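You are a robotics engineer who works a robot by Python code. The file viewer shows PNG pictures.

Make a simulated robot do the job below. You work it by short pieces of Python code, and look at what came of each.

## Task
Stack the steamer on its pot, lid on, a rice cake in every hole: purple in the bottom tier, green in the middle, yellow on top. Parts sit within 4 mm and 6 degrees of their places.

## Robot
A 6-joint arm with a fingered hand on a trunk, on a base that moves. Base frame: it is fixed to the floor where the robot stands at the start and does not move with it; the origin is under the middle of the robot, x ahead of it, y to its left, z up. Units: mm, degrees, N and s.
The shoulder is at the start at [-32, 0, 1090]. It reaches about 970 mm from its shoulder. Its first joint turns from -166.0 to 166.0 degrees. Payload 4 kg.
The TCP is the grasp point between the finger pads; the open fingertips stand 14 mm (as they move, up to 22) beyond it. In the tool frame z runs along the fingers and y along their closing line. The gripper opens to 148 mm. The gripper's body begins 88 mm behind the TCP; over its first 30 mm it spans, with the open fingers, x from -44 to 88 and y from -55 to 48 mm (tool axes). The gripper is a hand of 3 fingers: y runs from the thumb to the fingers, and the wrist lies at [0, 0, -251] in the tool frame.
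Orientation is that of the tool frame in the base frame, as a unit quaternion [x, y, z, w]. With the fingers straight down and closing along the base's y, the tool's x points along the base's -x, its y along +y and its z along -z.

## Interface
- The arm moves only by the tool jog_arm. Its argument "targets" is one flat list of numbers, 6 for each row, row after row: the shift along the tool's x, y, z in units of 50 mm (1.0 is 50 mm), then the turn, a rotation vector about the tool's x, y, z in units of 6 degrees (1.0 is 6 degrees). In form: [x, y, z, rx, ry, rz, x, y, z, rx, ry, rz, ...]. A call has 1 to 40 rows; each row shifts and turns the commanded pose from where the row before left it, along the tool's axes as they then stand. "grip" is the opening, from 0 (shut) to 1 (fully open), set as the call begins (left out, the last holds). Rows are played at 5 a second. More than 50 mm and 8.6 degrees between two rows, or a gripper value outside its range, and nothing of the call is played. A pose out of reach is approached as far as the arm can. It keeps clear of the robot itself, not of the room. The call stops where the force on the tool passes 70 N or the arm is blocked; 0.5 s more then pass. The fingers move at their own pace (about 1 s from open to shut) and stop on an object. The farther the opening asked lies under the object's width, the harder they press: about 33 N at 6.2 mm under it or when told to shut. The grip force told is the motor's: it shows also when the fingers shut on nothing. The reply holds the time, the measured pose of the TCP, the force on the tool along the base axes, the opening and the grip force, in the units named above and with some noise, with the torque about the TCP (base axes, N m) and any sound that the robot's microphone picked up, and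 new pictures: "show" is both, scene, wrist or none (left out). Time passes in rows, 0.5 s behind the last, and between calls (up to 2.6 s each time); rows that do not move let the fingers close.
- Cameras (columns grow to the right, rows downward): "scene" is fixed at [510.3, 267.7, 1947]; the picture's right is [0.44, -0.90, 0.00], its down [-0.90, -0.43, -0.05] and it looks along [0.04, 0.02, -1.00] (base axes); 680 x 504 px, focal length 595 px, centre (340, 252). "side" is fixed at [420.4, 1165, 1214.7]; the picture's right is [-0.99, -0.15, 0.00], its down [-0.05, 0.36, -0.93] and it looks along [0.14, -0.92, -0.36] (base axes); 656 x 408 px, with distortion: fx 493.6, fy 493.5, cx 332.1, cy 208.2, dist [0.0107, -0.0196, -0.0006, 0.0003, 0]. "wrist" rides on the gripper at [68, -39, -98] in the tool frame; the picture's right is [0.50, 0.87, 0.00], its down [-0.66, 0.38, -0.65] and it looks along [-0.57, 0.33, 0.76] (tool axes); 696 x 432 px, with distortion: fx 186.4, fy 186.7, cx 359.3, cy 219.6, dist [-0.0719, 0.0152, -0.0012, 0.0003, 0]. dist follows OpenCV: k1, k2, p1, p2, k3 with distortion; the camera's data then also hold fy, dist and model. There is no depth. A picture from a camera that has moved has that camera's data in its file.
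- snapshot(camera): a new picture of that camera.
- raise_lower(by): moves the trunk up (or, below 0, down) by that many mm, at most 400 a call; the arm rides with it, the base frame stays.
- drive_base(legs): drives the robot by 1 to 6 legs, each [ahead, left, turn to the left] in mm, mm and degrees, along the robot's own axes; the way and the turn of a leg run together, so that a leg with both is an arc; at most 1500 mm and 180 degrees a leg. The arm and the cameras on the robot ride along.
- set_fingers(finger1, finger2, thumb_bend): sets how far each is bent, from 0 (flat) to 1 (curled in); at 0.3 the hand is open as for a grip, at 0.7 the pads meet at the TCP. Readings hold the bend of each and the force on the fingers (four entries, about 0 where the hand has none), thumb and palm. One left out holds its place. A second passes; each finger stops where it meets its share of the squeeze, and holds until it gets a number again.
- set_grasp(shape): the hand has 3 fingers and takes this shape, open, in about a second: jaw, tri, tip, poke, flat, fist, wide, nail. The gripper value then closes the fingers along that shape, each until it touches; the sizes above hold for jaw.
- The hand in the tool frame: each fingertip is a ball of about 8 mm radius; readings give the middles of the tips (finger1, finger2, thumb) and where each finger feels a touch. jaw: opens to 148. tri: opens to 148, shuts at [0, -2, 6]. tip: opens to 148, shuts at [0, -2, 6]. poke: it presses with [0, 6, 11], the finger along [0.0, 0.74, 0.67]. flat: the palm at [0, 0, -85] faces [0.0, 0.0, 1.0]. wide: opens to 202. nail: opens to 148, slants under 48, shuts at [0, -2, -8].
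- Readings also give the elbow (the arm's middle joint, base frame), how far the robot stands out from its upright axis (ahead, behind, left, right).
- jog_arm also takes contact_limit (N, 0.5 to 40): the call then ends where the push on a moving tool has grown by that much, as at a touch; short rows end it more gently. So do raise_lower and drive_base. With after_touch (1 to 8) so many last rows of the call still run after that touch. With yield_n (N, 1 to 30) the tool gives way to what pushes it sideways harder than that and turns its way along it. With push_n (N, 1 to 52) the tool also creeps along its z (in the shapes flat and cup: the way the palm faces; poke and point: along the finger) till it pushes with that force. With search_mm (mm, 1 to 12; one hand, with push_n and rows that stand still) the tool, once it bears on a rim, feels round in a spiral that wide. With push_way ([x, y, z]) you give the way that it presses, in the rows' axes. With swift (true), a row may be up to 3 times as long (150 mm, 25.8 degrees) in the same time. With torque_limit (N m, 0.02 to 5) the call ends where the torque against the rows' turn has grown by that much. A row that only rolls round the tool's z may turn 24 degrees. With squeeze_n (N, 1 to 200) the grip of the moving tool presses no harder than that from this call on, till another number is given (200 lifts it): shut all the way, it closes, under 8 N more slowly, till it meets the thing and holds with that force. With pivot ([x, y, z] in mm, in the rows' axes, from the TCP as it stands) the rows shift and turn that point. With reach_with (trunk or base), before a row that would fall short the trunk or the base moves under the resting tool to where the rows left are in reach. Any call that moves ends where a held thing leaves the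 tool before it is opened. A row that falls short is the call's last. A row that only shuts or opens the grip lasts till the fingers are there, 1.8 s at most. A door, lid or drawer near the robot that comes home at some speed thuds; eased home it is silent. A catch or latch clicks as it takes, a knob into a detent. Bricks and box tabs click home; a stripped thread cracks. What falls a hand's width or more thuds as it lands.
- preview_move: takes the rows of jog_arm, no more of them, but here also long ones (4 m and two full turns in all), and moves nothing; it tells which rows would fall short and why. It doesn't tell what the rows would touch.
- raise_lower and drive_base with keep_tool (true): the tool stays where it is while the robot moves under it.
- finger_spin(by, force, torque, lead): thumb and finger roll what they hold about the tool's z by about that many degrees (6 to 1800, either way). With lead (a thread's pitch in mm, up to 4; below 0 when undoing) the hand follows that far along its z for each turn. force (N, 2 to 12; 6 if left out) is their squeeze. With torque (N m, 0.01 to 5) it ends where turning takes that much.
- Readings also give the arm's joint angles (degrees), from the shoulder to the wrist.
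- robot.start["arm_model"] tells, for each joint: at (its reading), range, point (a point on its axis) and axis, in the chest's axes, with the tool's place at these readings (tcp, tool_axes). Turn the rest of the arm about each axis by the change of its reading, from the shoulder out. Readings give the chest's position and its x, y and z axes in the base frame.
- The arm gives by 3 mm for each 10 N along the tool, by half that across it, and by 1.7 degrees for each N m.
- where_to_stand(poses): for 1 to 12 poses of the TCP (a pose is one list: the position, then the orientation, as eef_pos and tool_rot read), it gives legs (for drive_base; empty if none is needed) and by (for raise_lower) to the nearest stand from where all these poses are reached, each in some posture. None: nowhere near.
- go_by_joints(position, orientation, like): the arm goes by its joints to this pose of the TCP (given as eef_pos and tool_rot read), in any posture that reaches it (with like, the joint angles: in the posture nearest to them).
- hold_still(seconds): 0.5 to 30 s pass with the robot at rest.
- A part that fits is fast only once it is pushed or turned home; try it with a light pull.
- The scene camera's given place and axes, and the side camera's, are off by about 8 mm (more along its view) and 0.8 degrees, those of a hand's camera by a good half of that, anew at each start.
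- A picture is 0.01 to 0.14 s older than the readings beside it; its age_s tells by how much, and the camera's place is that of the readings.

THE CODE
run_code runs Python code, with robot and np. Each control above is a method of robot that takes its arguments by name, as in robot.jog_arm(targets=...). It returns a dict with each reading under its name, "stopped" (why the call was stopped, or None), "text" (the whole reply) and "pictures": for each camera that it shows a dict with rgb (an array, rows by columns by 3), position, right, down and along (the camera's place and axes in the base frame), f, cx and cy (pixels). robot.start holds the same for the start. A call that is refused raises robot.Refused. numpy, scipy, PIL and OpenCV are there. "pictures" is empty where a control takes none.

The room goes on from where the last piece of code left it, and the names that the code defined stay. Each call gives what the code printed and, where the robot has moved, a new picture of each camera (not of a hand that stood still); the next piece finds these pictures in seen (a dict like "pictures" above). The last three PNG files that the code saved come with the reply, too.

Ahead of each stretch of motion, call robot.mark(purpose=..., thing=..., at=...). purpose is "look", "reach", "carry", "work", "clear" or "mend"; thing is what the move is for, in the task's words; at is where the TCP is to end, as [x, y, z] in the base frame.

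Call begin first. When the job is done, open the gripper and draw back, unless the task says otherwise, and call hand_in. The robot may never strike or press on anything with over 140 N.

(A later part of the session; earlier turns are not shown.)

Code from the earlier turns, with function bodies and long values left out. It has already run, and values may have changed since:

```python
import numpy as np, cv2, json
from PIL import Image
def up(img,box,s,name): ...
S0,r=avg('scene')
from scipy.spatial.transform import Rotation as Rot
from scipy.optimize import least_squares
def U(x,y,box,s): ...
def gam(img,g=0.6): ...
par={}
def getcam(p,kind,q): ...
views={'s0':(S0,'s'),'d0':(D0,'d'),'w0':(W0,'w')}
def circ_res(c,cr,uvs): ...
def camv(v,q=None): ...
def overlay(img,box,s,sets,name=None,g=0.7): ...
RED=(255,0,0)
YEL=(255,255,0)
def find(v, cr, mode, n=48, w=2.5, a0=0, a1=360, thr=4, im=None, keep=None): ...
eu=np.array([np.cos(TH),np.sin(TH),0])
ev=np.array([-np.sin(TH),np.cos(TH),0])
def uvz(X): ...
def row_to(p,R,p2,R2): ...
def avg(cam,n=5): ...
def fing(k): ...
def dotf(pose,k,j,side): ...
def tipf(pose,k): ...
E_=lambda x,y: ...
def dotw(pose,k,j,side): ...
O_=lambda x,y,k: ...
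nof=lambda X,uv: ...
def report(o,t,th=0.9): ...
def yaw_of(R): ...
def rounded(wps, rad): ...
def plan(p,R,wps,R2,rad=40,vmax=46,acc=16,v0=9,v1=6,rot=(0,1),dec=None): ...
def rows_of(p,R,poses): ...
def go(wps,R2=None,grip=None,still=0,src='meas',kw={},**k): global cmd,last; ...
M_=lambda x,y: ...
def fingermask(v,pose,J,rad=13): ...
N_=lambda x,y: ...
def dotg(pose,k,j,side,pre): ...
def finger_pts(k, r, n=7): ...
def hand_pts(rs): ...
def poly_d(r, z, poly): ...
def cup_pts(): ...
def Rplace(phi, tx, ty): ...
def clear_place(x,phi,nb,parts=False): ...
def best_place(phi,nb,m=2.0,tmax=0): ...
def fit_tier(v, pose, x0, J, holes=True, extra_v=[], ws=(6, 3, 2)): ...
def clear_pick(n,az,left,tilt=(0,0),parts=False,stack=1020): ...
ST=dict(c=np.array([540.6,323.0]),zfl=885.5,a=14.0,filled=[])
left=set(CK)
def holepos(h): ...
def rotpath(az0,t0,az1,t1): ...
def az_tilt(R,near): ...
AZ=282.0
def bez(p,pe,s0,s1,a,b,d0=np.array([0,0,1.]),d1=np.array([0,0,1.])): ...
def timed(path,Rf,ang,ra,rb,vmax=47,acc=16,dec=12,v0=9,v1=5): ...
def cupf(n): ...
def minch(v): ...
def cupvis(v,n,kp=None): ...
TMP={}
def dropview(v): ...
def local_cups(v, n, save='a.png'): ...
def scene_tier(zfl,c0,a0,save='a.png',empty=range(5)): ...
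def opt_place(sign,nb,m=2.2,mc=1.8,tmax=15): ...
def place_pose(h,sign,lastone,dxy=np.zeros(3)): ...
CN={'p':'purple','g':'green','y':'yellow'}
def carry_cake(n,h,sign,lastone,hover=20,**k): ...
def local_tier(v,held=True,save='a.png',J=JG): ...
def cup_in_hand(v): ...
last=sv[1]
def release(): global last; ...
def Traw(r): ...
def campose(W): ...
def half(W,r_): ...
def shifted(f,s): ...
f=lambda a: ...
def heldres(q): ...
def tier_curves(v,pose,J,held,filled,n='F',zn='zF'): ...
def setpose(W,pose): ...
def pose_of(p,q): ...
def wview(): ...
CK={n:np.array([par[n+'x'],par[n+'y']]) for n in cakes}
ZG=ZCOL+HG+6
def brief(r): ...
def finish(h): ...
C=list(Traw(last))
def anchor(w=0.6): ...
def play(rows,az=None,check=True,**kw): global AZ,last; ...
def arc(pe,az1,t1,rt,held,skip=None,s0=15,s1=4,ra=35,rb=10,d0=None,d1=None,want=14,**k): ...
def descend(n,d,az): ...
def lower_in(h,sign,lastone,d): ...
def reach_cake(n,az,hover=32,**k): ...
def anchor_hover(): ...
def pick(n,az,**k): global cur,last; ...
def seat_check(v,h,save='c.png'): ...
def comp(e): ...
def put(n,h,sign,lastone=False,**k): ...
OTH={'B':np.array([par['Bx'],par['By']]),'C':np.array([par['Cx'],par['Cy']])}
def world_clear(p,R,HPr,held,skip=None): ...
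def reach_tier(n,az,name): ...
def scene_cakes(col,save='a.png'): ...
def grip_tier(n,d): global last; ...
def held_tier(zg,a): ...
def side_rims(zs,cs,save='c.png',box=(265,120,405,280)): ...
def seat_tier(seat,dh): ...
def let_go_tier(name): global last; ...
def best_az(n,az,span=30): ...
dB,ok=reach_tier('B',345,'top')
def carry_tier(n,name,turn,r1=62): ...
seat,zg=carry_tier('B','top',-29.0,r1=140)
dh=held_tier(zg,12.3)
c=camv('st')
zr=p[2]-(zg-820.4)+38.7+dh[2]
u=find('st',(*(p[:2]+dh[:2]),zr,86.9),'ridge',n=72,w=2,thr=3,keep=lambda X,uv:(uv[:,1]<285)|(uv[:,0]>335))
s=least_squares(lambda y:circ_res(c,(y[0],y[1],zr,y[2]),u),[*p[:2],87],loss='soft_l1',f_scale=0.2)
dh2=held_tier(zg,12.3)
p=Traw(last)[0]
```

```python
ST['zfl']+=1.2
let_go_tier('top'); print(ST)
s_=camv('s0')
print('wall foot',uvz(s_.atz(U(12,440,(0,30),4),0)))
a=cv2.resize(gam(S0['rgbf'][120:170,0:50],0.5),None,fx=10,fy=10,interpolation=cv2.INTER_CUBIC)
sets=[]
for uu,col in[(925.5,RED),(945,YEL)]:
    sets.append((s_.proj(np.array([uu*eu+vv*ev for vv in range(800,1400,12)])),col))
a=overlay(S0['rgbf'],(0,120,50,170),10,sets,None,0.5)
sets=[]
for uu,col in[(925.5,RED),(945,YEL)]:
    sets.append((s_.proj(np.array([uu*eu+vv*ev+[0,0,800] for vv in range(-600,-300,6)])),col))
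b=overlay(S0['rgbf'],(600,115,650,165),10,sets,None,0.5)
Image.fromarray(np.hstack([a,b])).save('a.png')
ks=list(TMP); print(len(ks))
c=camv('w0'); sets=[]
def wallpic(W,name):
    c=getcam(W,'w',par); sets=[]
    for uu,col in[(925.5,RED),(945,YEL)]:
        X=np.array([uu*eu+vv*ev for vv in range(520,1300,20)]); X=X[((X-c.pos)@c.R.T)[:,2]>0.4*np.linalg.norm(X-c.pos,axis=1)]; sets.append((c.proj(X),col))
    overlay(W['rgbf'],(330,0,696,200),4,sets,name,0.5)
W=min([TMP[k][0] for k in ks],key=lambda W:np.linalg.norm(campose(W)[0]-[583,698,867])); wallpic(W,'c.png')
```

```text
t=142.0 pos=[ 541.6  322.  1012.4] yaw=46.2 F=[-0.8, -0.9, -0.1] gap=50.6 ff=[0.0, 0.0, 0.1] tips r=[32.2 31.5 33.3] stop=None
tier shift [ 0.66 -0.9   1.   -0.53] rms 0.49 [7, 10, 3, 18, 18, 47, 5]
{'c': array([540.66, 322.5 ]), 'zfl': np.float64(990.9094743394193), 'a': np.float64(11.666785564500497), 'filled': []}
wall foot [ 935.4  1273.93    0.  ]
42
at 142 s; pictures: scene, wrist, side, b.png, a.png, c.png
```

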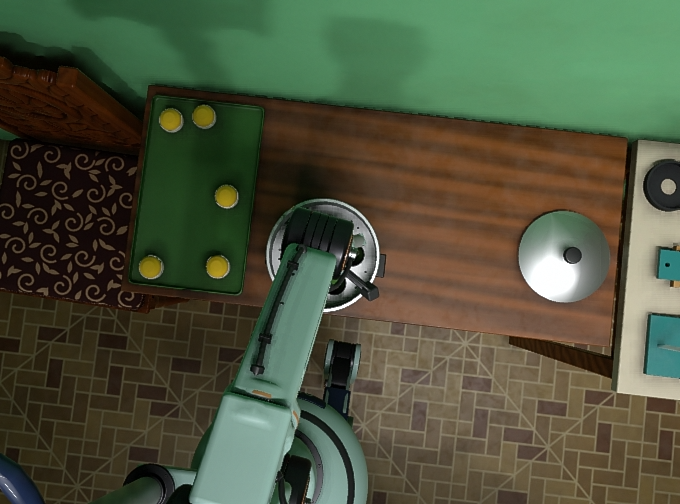

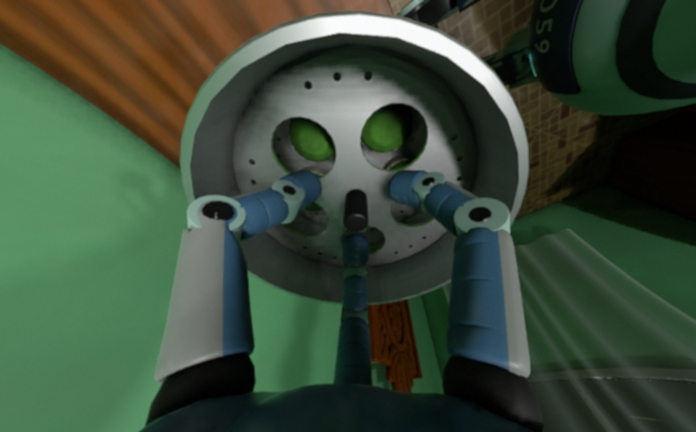

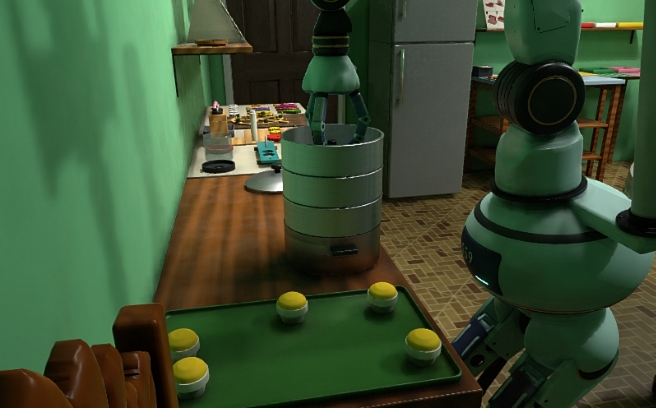

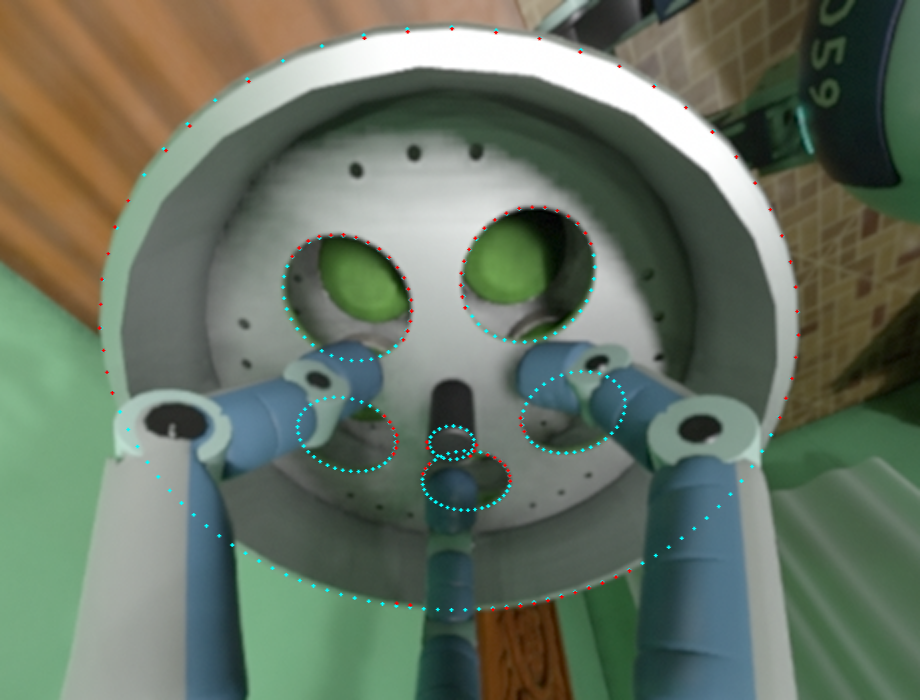

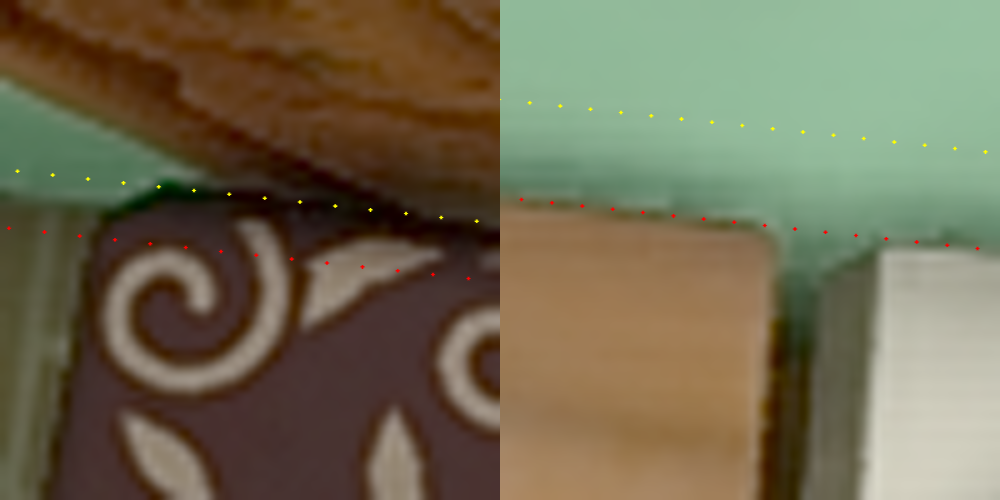

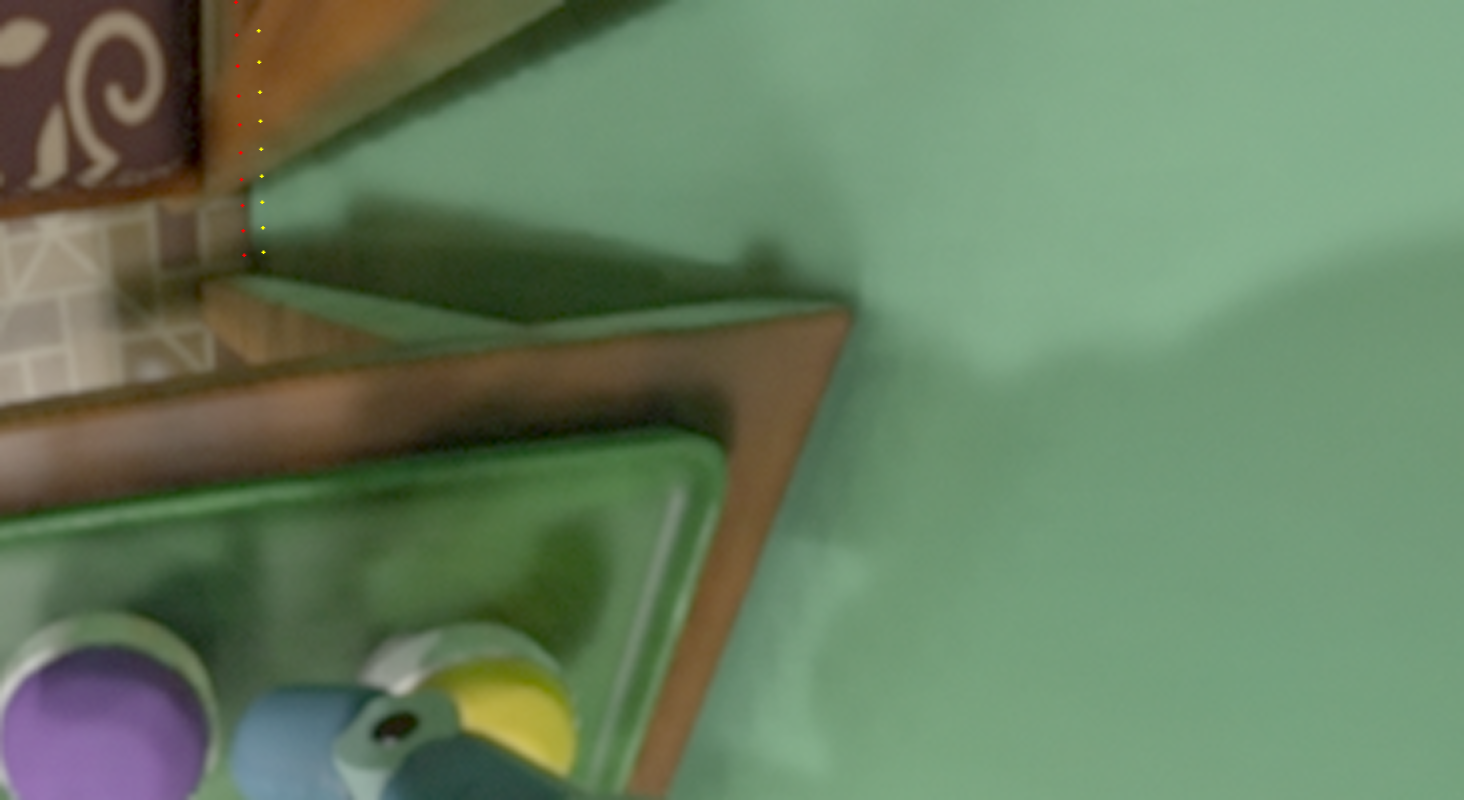

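```python
WALLU=932
PT={n:np.zeros(2) for n in CK}; PT['y0']=-2.0*eu[:2]
def arc(pe,az1,t1,rt,held,skip=None,s0=15,s1=4,ra=35,rb=10,d0=None,d1=None,want=14,**k):
    p,R=C; az0,t0=az_tilt(R,AZ); Rf=rotpath(az0,t0,az1,t1); HPr=hand_pts([rt]); up_=np.array([0,0,1.])
    ang=np.hypot(az1-az0,np.linalg.norm(np.array(t1)-t0))*1.02
    c0=world_clear(p,R,HPr,held,skip); c1=world_clear(pe,Rf(1),HPr,held,skip); cand=[]; G=(25,45,70,100,135,175,220,270,330,400)
    for a in G:
        for b in G:
            path=bez(p,pe,s0,s1,a,b,up_,up_); cand.append((np.linalg.norm(np.diff(path,axis=0),axis=1).sum(),a,b,path))
    bst=None
    for L,a,b,path in sorted(cand,key=lambda c:c[0]):
        poses,at,L=timed(path,Rf,ang,ra,rb,**k); worst=1e9
        for x in np.r_[np.arange(4,L,7.)]:
            need=min(want,c0-0.7+0.16*x,c1-0.7+0.16*(L-x)) if min(x,L-x)<90 else min(want,c0+4,c1+4) if min(c0,c1)>7.5 else min(want,11); worst=min(worst,world_clear(*at(x),HPr,held,skip)-need)
            if worst<-6: break
        if bst is None or worst>bst[0]: bst=(worst,a,b,poses,L)
        if worst>=0: break
    worst,a,b,poses,L=bst; print(f' arc a={a} b={b} L={L:.0f} rows={len(poses)} slack={worst:.1f} c0={c0:.1f} c1={c1:.1f} turn={az1-az0:.0f} top={max(q[0][2] for q in poses):.0f}')
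    assert worst>-1.5
    return rows_of(p,R,poses)
def best_az(n,az,span=30):
    a=np.arange(az-span,az+span+1,2.); c=[clear_pick(n,x,left,PT[n]) for x in a]; c=np.minimum(c,11 if n in('y0','y1') else 25)-0.03*np.abs(a-az); return float(a[np.argmax(c)])
def gp(n,az,d=np.zeros(3)):
    R=Rplace(az,*PT[n]); return np.r_[CK[n],ZG-6]+d-R@np.array([0,0,6.]),R
def reach_cake(n,az,hover=32,**k):
    az=best_az(n,az); print(n,'az',az,'clear',clear_pick(n,az,left,PT[n],parts=True)); t,R=gp(n,az)
    rows=arc(t+[0,0,hover],az,PT[n],32.5,False,**k)
    robot.mark(purpose='reach',thing=CN[n[0]]+' rice cake',at=[float(x) for x in t])
    play(rows,az); return az
def descend(n,d,az):
    p,R=C; t,R2=gp(n,az,np.r_[d[:2]*0.7,np.clip(d[2],-1,1)*0.4])
    poses=plan(p,R,[np.r_[t[:2],p[2]-12],t],R2,rad=6,vmax=14,acc=10,dec=5,v0=8,v1=4)
    play(rows_of(p,R,poses),az,check=False,grip=54/148); anchor(); return t
def anchor_hover(): C[0]=C[0]+np.array([0.4,0.4,0.6])*(Traw(last)[0]-C[0])
pick('y1',345)
x=scene_tier(ST['zfl'],ST['c'],ST['a'],'b.png'); print(ST)
side_rims([(ST['zfl']-12.3,89),(ST['zfl']+38.7,87)],[ST['c'],ST['c']],box=(265,100,405,260))
```

```text
y1 az 345.0 clear [ 14.13  14.94  31.5  199.48]
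 arc a=135 b=70 L=516 rows=14 slack=2.8 c0=16.8 c1=17.7 turn=29 top=1070
  t=145.3 pos=[655.2 711.7 865.3] yaw=74.6 F=[0.1, 0.1, 0.4] gap=51.1 ff=[0.0, 0.0, 0.0] tips r=[32.2 31.5 33.3] stop=None
     off [ 1.71 -1.   -1.34] [-0.11 -0.23 -0.44]
common [-0.92  0.51  0.21] rms 0.23 2 own [-0.61  0.6 ] n 14 rms 0.14
  t=146.3 pos=[654.5 711.8 834.2] yaw=74.6 F=[0.3, -0.4, -0.4] gap=54.6 ff=[0.0, 0.0, 0.0] tips r=[34.4 34.  34.9] stop=None
     off [ 1.55 -1.29 -0.53] [-0.11 -0.23 -0.44]
  t=147.8 pos=[654.6 711.8 834.4] yaw=74.6 F=[0.3, 0.0, 0.3] gap=41.3 ff=[6.9, 6.6, 6.4] tips r=[26.6 28.6 28. ] stop=None
scene tier [540.35 321.96  11.44] rms 0.28 rim alone [ 540.92  322.58 1023.9 ]
{'c': array([540.66, 322.5 ]), 'zfl': np.float64(990.9094743394193), 'a': np.float64(11.666785564500497), 'filled': []}
at 148 s; pictures: scene, wrist, side, a.png, b.png, c.png
```

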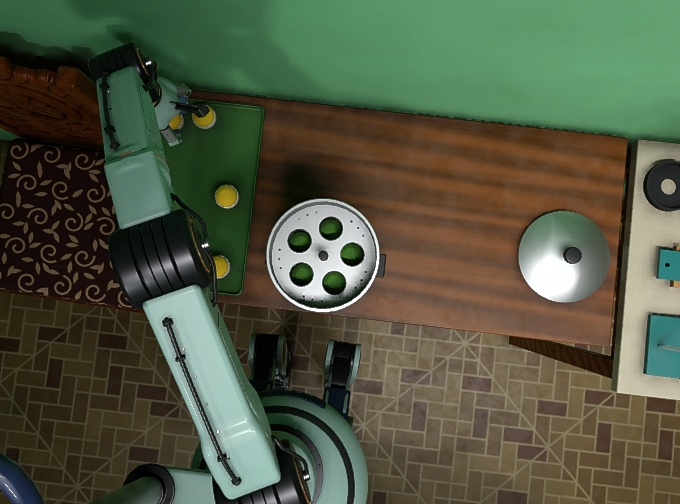

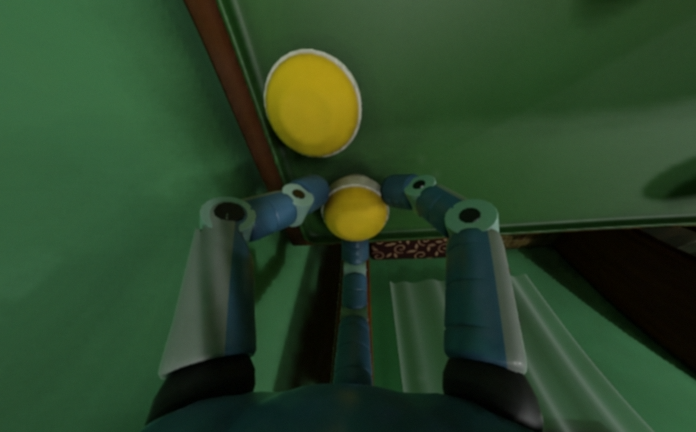

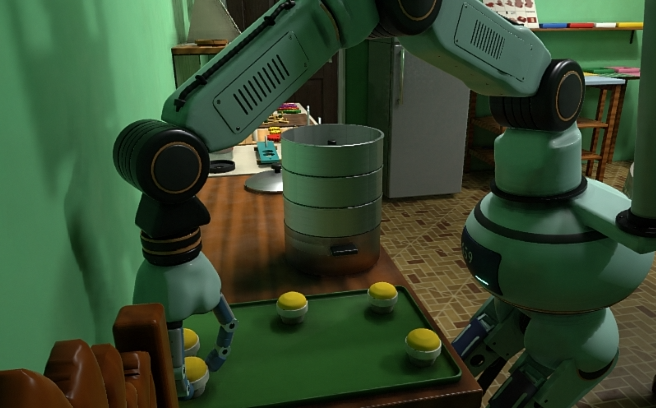

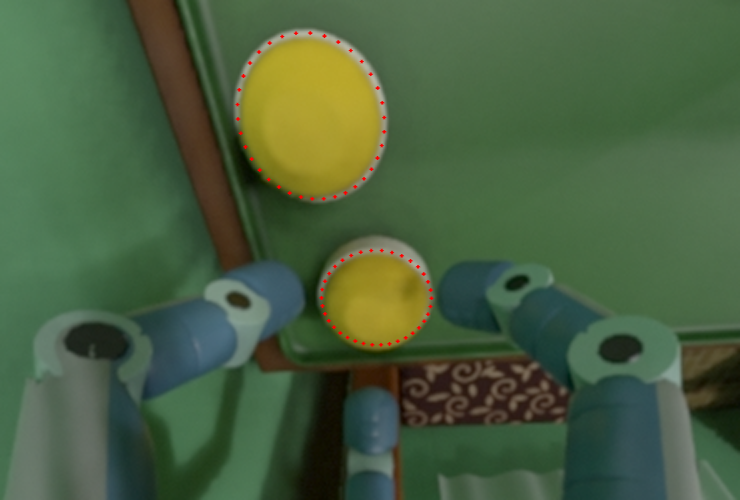

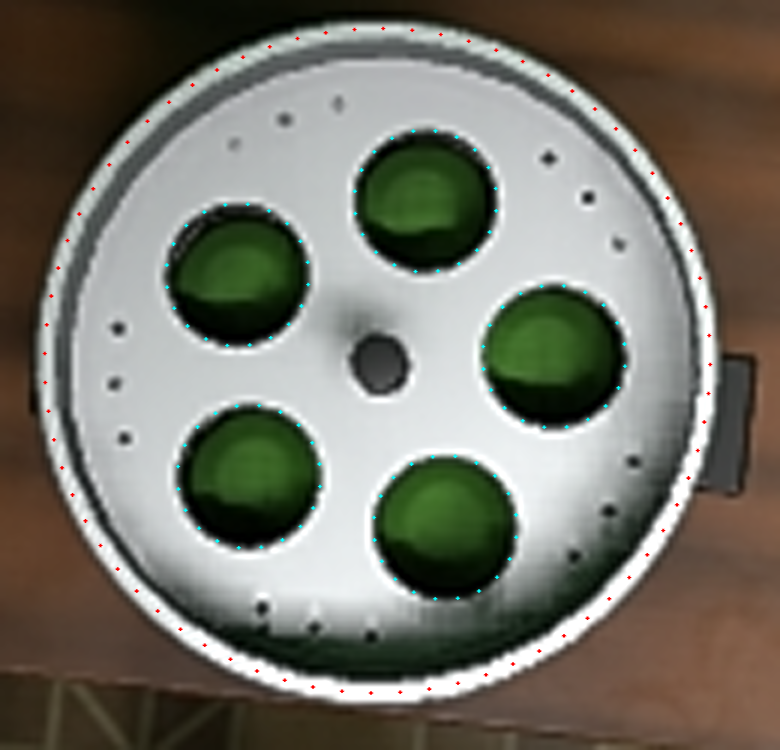

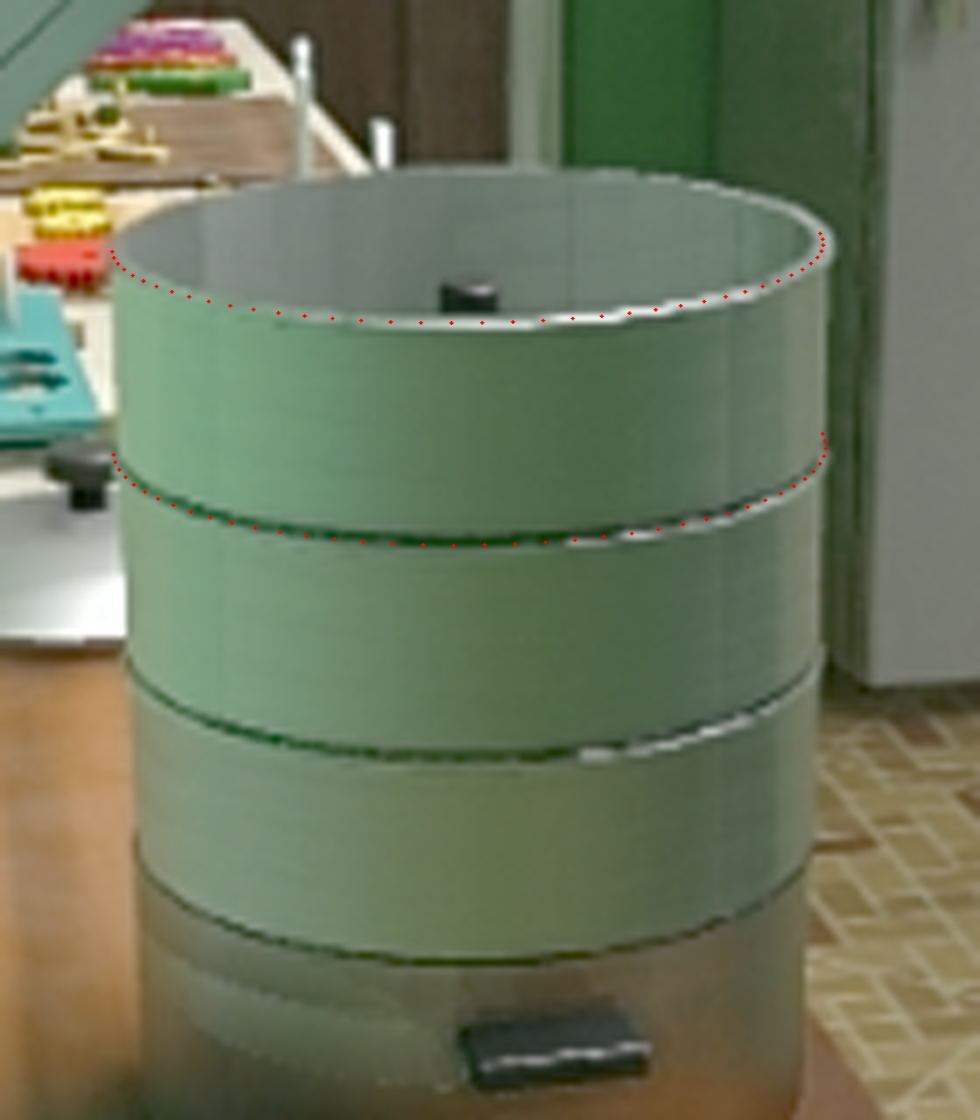

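```python
ST.update(c=np.array([540.5,322.3]),a=11.55)
put('y1',ST['a']+360,-1)
pick('y0',312)
put('y0',ST['a']+288,-1)
```

```text
arc a=25 b=175 L=526 rows=15 slack=1.9 c0=15.1 c1=7.2 turn=-7 top=1087
  t=151.3 pos=[ 579.6  330.8 1034.1] yaw=68.5 F=[-1.2, -0.1, -0.2] gap=41.3 ff=[5.9, 6.1, 6.0] tips r=[27.  28.6 27.1] stop=None
     off [-1.29  0.2   0.21] [0.01 0.01 0.2 ]
[5.4, -8.3, 0.0, 127.9, -4.9, 38.0, -139.9]
tier shift [-1.09 -0.25  0.62  0.04] rms 0.33 [13, 4, 18, 19, 67]
cup in hand [-0.39  0.46 -1.3 ] n 17 rms 0.19
  t=152.6 pos=[ 580.4  330.2 1014. ] yaw=68.6 F=[-0.1, 0.2, 0.2] gap=41.3 ff=[6.1, 6.2, 6.0] tips r=[27.  28.6 27.1] stop=None
     off [ 0.19 -0.24 -0.19] [0.   0.01 0.29]
  t=153.8 pos=[ 580.3  330.2 1014.2] yaw=68.5 F=[0.5, 0.2, -0.3] gap=49.3 ff=[0.0, 0.0, 0.0] tips r=[32.3 32.5 32. ] stop=None
  seat [-1.32 -1.12] area ratio 1.0
y0 az 312.0 clear [ 90.63   6.78 106.03 141.05]
 arc a=175 b=25 L=474 rows=13 slack=-0.1 c0=2.7 c1=10.8 turn=-26 top=1082
  t=156.8 pos=[690.  657.9 866.4] yaw=41.6 F=[-0.2, -0.4, 0.8] gap=49.9 ff=[0.0, 0.0, 0.0] tips r=[32.3 32.5 32.4] stop=None
     off [ 2.34 -0.6  -0.24] [-0.18 -0.01 -0.42]
common [-0.08  0.49  0.39] rms 0.21 1 own [-0.08  0.49] n 14 rms 0.21
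  t=157.9 pos=[688.3 658.6 834.8] yaw=41.6 F=[0.1, -0.6, -0.3] gap=53.9 ff=[0.0, 0.0, 0.0] tips r=[34.7 34.7 35. ] stop=None
     off [ 0.7  -0.25  0.01] [-0.18 -0.01 -0.42]
  t=159.0 pos=[688.3 658.7 834.9] yaw=41.6 F=[0.7, -0.3, 0.3] gap=39.5 ff=[5.6, 5.7, 5.3] tips r=[27.6 27.3 26.6] stop=None
 arc a=70 b=175 L=543 rows=15 slack=-3.3 c0=10.3 c1=7.2 turn=-46 top=1093
Traceback (most recent call last):
  File "code52", line 5, in <module>
    put('y0',ST['a']+288,-1)
    ~~~^^^^^^^^^^^^^^^^^^^^^
  File "code40", line 5, in put
    carry_cake(n,h,sign,lastone,**k); assert not last['stopped']; anchor_hover()
    ~~~~~~~~~~^^^^^^^^^^^^^^^^^^^^^^
  File "code30", line 15, in carry_cake
    rows=arc(p+[0,0,hover],az,t,28.5,True,s0=25,s1=3,ra=45,rb=6,**k)
  File "code51", line 20, in arc
    assert worst>-1.5
           ^^^^^^^^^^
AssertionError
at 159 s; pictures: scene, wrist, side, b.png, c.png, a.png
```

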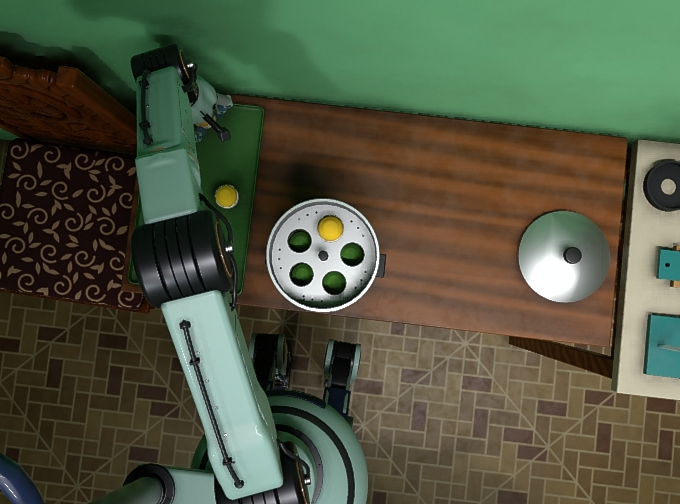

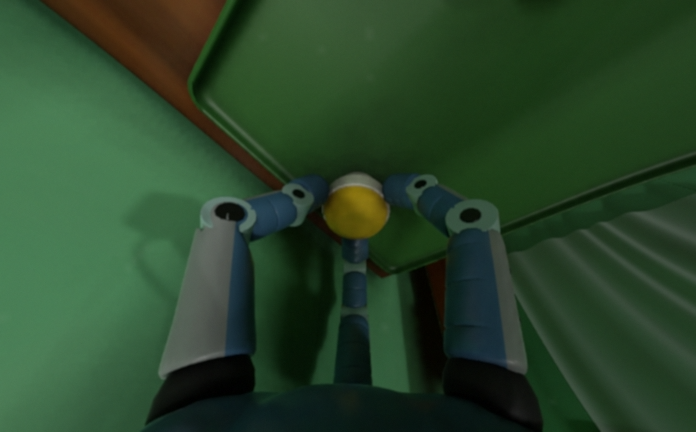

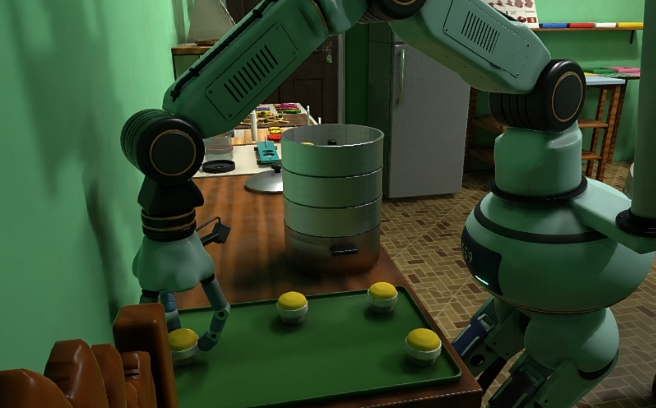

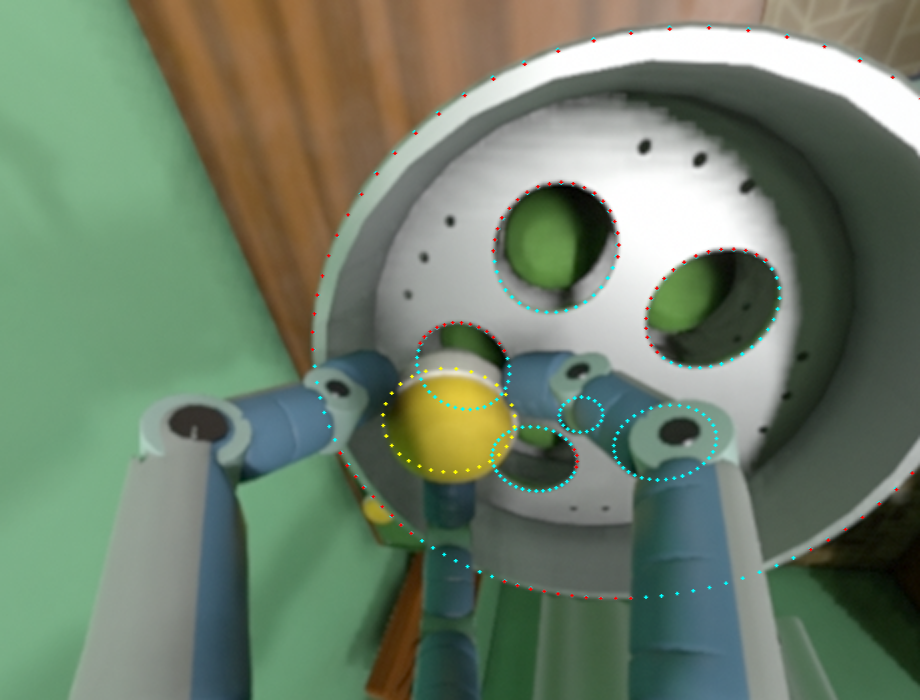

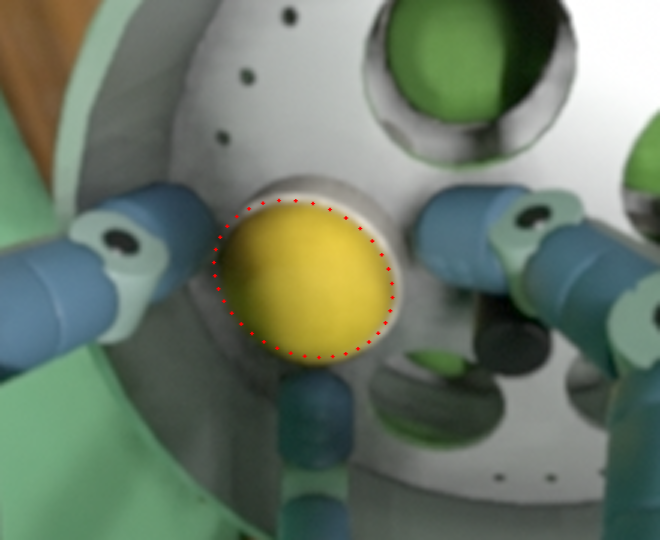

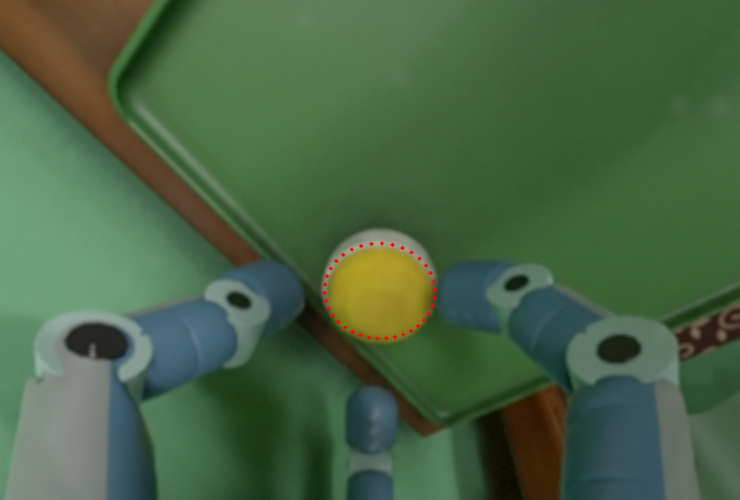

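```python
def carry_cake(n,h,sign,lastone,hover=20,s0=25,**k):
    p,az,t,R=place_pose(h,sign,lastone); left.discard(n)
    rows=arc(p+[0,0,hover],az,t,28.5,True,s0=s0,s1=3,ra=45,rb=6,**k)
    robot.mark(purpose='carry',thing=CN[n[0]]+' rice cake',at=[float(x) for x in p])
    play(rows,az)
put('y0',ST['a']+288,-1,s0=10,want=12)
pick('y2',230)
put('y2',ST['a']+216,-1,s0=12)
```

```text
arc a=25 b=220 L=547 rows=15 slack=-1.0 c0=10.3 c1=7.2 turn=-46 top=1104
  t=162.5 pos=[ 560.8  285.4 1031.7] yaw=-3.6 F=[-0.4, -0.6, -0.2] gap=39.9 ff=[6.4, 7.1, 6.4] tips r=[27.5 28.4 26.6] stop=None
     off [-0.07 -1.05 -2.19] [-0.04 -0.32  0.09]
tier shift [-0.08 -0.82 -1.42  0.18] rms 0.31 [19, 19, 12, 50]
cup in hand [-0.06  0.63  0.04] n 17 rms 0.31
  t=163.7 pos=[ 561.2  285.4 1013. ] yaw=-3.6 F=[-0.4, 0.1, -0.6] gap=39.9 ff=[6.3, 7.2, 6.5] tips r=[27.5 28.4 26.6] stop=None
     off [ 0.29 -0.3  -0.18] [-0.04 -0.32  0.09]
  t=164.9 pos=[ 561.3  285.5 1013.3] yaw=-3.6 F=[-0.2, 0.7, 1.0] gap=49.3 ff=[0.1, 0.1, 0.1] tips r=[31.9 33.1 32.8] stop=None
  seat [-0.88 -0.38] area ratio 1.02
y2 az 230.0 clear [ 70.3  148.52 156.84  58.63]
 arc a=45 b=270 L=426 rows=12 slack=0.9 c0=1.3 c1=17.7 turn=-36 top=1070
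  t=167.7 pos=[568.4 548.8 866.7] yaw=-40.2 F=[0.0, -0.6, 0.8] gap=49.7 ff=[0.0, 0.0, 0.0] tips r=[31.9 33.1 32.8] stop=None
     off [ 0.98 -0.01  0.06] [ 0.04  0.11 -0.24]
common [ 0.8   0.41 -0.65] rms 0.21 2 own [0.75 0.44] n 14 rms 0.2
  t=168.8 pos=[566.8 549.9 835.6] yaw=-40.0 F=[1.1, -0.3, 0.8] gap=54.0 ff=[0.1, 0.1, 0.0] tips r=[34.8 35.2 35.9] stop=None
     off [-1.16  0.8   1.22] [0.19 0.18 0.01]
  t=169.9 pos=[566.7 550.  836. ] yaw=-40.0 F=[0.0, -0.4, -0.2] gap=38.6 ff=[4.4, 4.7, 4.8] tips r=[27.8 29.3 26.6] stop=None
 arc a=330 b=45 L=459 rows=13 slack=3.0 c0=63.6 c1=7.2 turn=-36 top=1083
  t=173.0 pos=[ 511.9  293.8 1035.4] yaw=-75.5 F=[1.4, 0.2, 0.1] gap=39.4 ff=[6.7, 7.3, 6.9] tips r=[26.9 27.8 26.3] stop=None
     off [-0.8   1.96  1.51] [-0.07 -0.11  0.13]
tier shift [-0.45  0.9   0.05  0.19] rms 0.34 [19, 19, 12, 46]
cup in hand [ 0.02  0.83 -0.33] n 16 rms 0.51
  t=174.5 pos=[ 512.3  292.7 1014. ] yaw=-75.6 F=[-0.3, -1.2, 0.6] gap=39.5 ff=[6.2, 7.5, 7.3] tips r=[26.1 28.6 26.3] stop=None
     off [0.12 0.42 0.09] [-0.24 -0.13  0.08]
  t=175.5 pos=[ 512.7  293.1 1013.8] yaw=-75.5 F=[0.3, 0.2, 0.0] gap=49.3 ff=[0.0, 0.0, 0.1] tips r=[32.8 32.2 31.4] stop=None
  seat [ 1.   -0.25] area ratio 1.05
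at 176 s; pictures: scene, wrist, side, a.png, b.png, c.png
```

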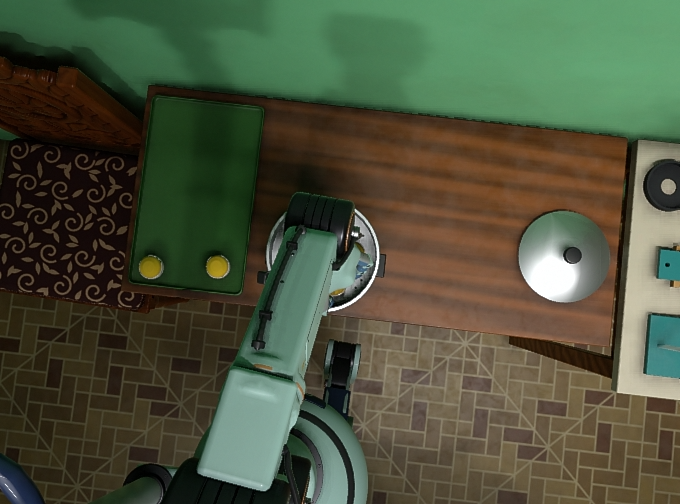

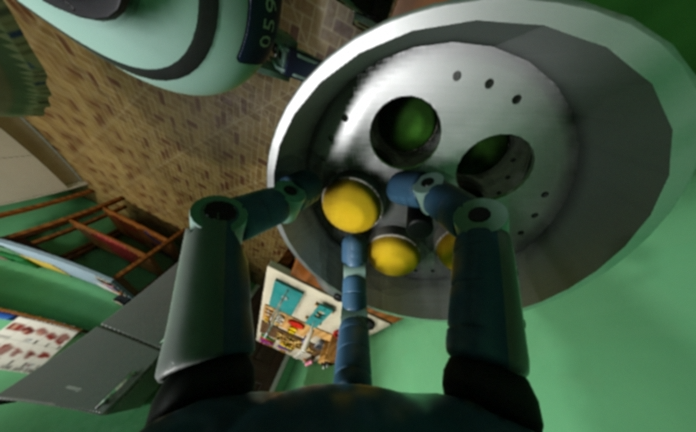

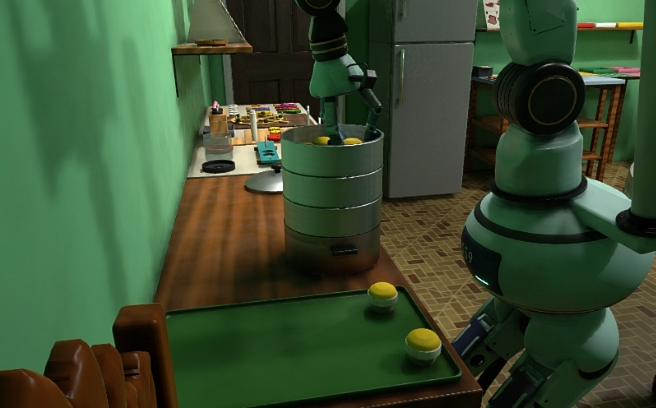

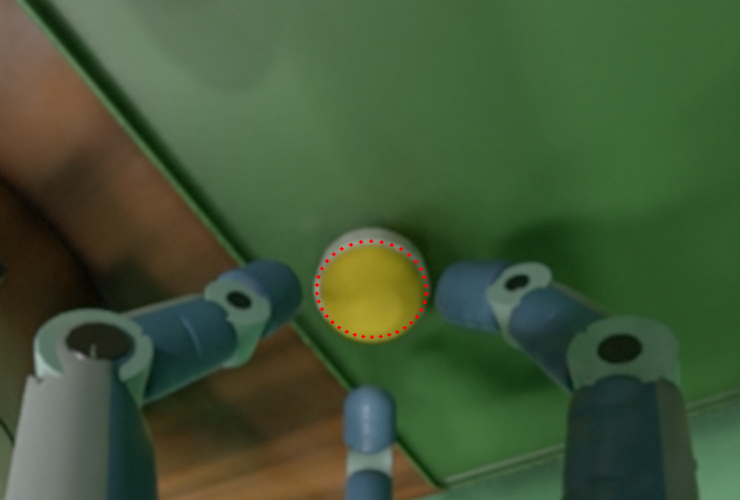

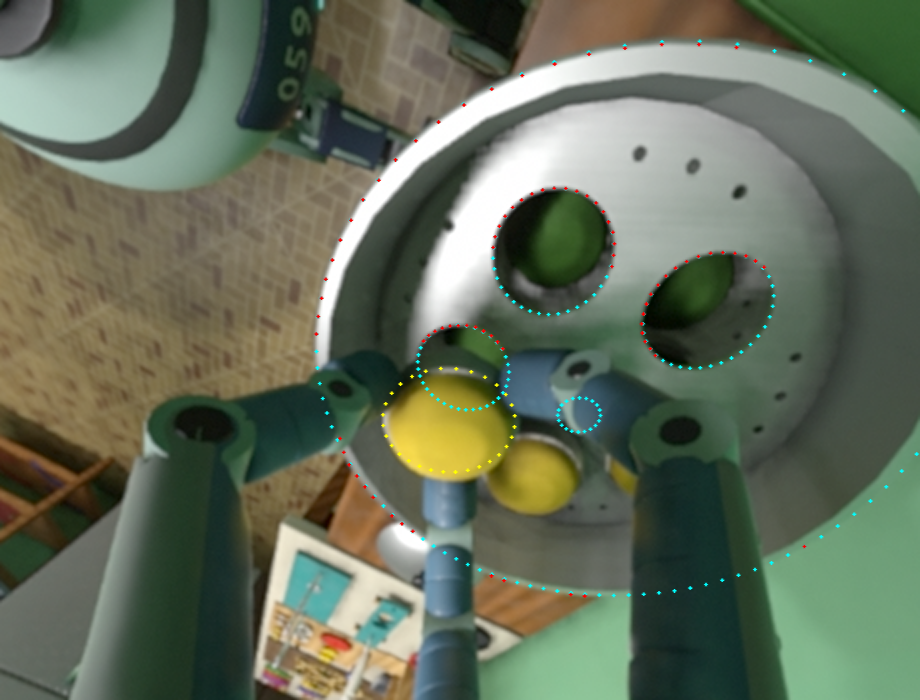

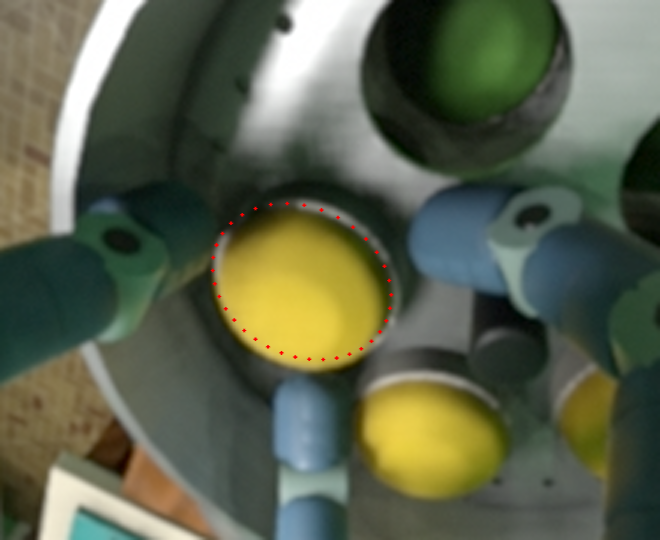

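```python
pick('y3',155,want=16)
put('y3',ST['a']+144,-1,s0=12,want=16)
pick('y4',118)
put('y4',ST['a']+72,+1,True,s0=12)
```

```text
y3 az 155.0 clear [ 68.12 278.9  196.29  33.29]
 arc a=45 b=270 L=393 rows=12 slack=1.1 c0=2.1 c1=17.7 turn=-39 top=1070
  t=178.4 pos=[441.3 503.2 866.5] yaw=-115.1 F=[-0.2, -0.4, -0.4] gap=48.9 ff=[0.0, 0.0, 0.0] tips r=[32.7 32.2 32.5] stop=None
     off [ 2.01 -0.22 -0.14] [ 0.19  0.12 -0.07]
common [ 1.82  0.78 -0.55] rms 0.39 2 own [1.86 0.86] n 15 rms 0.35
  t=179.6 pos=[440.8 505.1 834.3] yaw=-114.9 F=[-0.2, -0.5, -0.1] gap=53.4 ff=[0.0, 0.1, 0.0] tips r=[34.1 34.5 35.2] stop=None
     off [ 0.22  1.11 -0.12] [0.19 0.12 0.09]
  t=180.7 pos=[440.7 505.1 834.4] yaw=-114.9 F=[-0.8, -0.3, 0.3] gap=40.6 ff=[5.0, 4.4, 4.9] tips r=[27.  28.4 28.4] stop=None
 arc a=220 b=100 L=377 rows=11 slack=0.6 c0=37.9 c1=7.2 turn=-33 top=1081
  t=183.4 pos=[ 502.7  337.9 1033.3] yaw=-147.6 F=[-0.5, 0.4, 0.0] gap=39.5 ff=[6.4, 5.7, 6.7] tips r=[27.1 27.8 28.4] stop=None
     off [-0.24 -1.43 -0.59] [0.13 0.28 0.05]
tier shift [ 0.56 -0.76  0.21  0.06] rms 0.33 [18, 10, 62]
cup in hand [ 0.3   0.2  -1.35] n 17 rms 0.6
  t=184.8 pos=[ 501.6  338.2 1014.1] yaw=-147.6 F=[0.1, 0.3, -0.2] gap=39.4 ff=[5.2, 5.0, 5.4] tips r=[27.1 28.1 28.4] stop=None
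     off [-1.62 -0.66  0.11] [0.05 0.13 0.04]
  t=186.0 pos=[ 501.5  338.2 1014.4] yaw=-147.6 F=[-0.3, 0.3, 0.2] gap=47.8 ff=[0.1, 0.0, 0.0] tips r=[32.9 32.2 32.1] stop=None
  seat [-0.26 -2.3 ] area ratio 0.9
y4 az 118.0 clear [ 99.   270.06 177.06 166.25]
 arc a=135 b=45 L=423 rows=12 slack=-0.8 c0=2.5 c1=17.7 turn=-4 top=1068
  t=188.8 pos=[382.1 618.3 866.7] yaw=-152.2 F=[0.5, -0.3, -0.1] gap=48.5 ff=[0.0, 0.1, 0.0] tips r=[32.9 32.2 32.1] stop=None
     off [-0.33  0.47  0.06] [-0.11 -0.03 -0.23]
common [-1.12  0.24 -0.32] rms 0.25 1 own [-1.12  0.24] n 15 rms 0.25
  t=190.0 pos=[383.2 616.9 833.8] yaw=-152.2 F=[-0.8, 1.6, 0.6] gap=53.3 ff=[0.0, 0.0, 0.1] tips r=[34.4 34.9 35.1] stop=None
     off [ 1.56 -1.1  -0.71] [-0.03  0.11 -0.23]
  t=191.2 pos=[383.2 616.8 833.8] yaw=-152.2 F=[-0.5, 0.3, -0.9] gap=40.0 ff=[6.8, 6.8, 7.2] tips r=[27.9 27.5 26.4] stop=None
 arc a=100 b=135 L=451 rows=13 slack=0.7 c0=176.8 c1=10.6 turn=-3 top=1082
  t=194.3 pos=[ 548.1  364.4 1038.6] yaw=-154.9 F=[0.9, 0.6, -1.3] gap=39.7 ff=[7.1, 6.5, 6.6] tips r=[27.9 27.5 26.4] stop=None
     off [0.62 0.65 0.66] [-0.1  -0.12  0.01]
tier shift [ 0.87 -0.06 -0.04 -0.77] rms 0.22 [14, 38]
cup in hand [ 1.82  1.87 -2.69] n 17 rms 0.53
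  t=195.6 pos=[ 546.9  364.7 1019.7] yaw=-154.9 F=[0.0, 0.0, 0.1] gap=39.7 ff=[7.0, 6.6, 6.6] tips r=[27.9 27.5 26.4] stop=None
     off [-0.38  0.43  1.78] [-0.1  -0.12  0.01]
  t=196.8 pos=[ 546.8  364.6 1020.1] yaw=-154.9 F=[-0.1, -0.7, 0.2] gap=49.6 ff=[0.1, 0.0, 0.0] tips r=[32.1 32.8 32.8] stop=None
  seat [-2.34 -2.02] area ratio 0.9
at 197 s; pictures: scene, wrist, side, a.png, b.png, c.png
```

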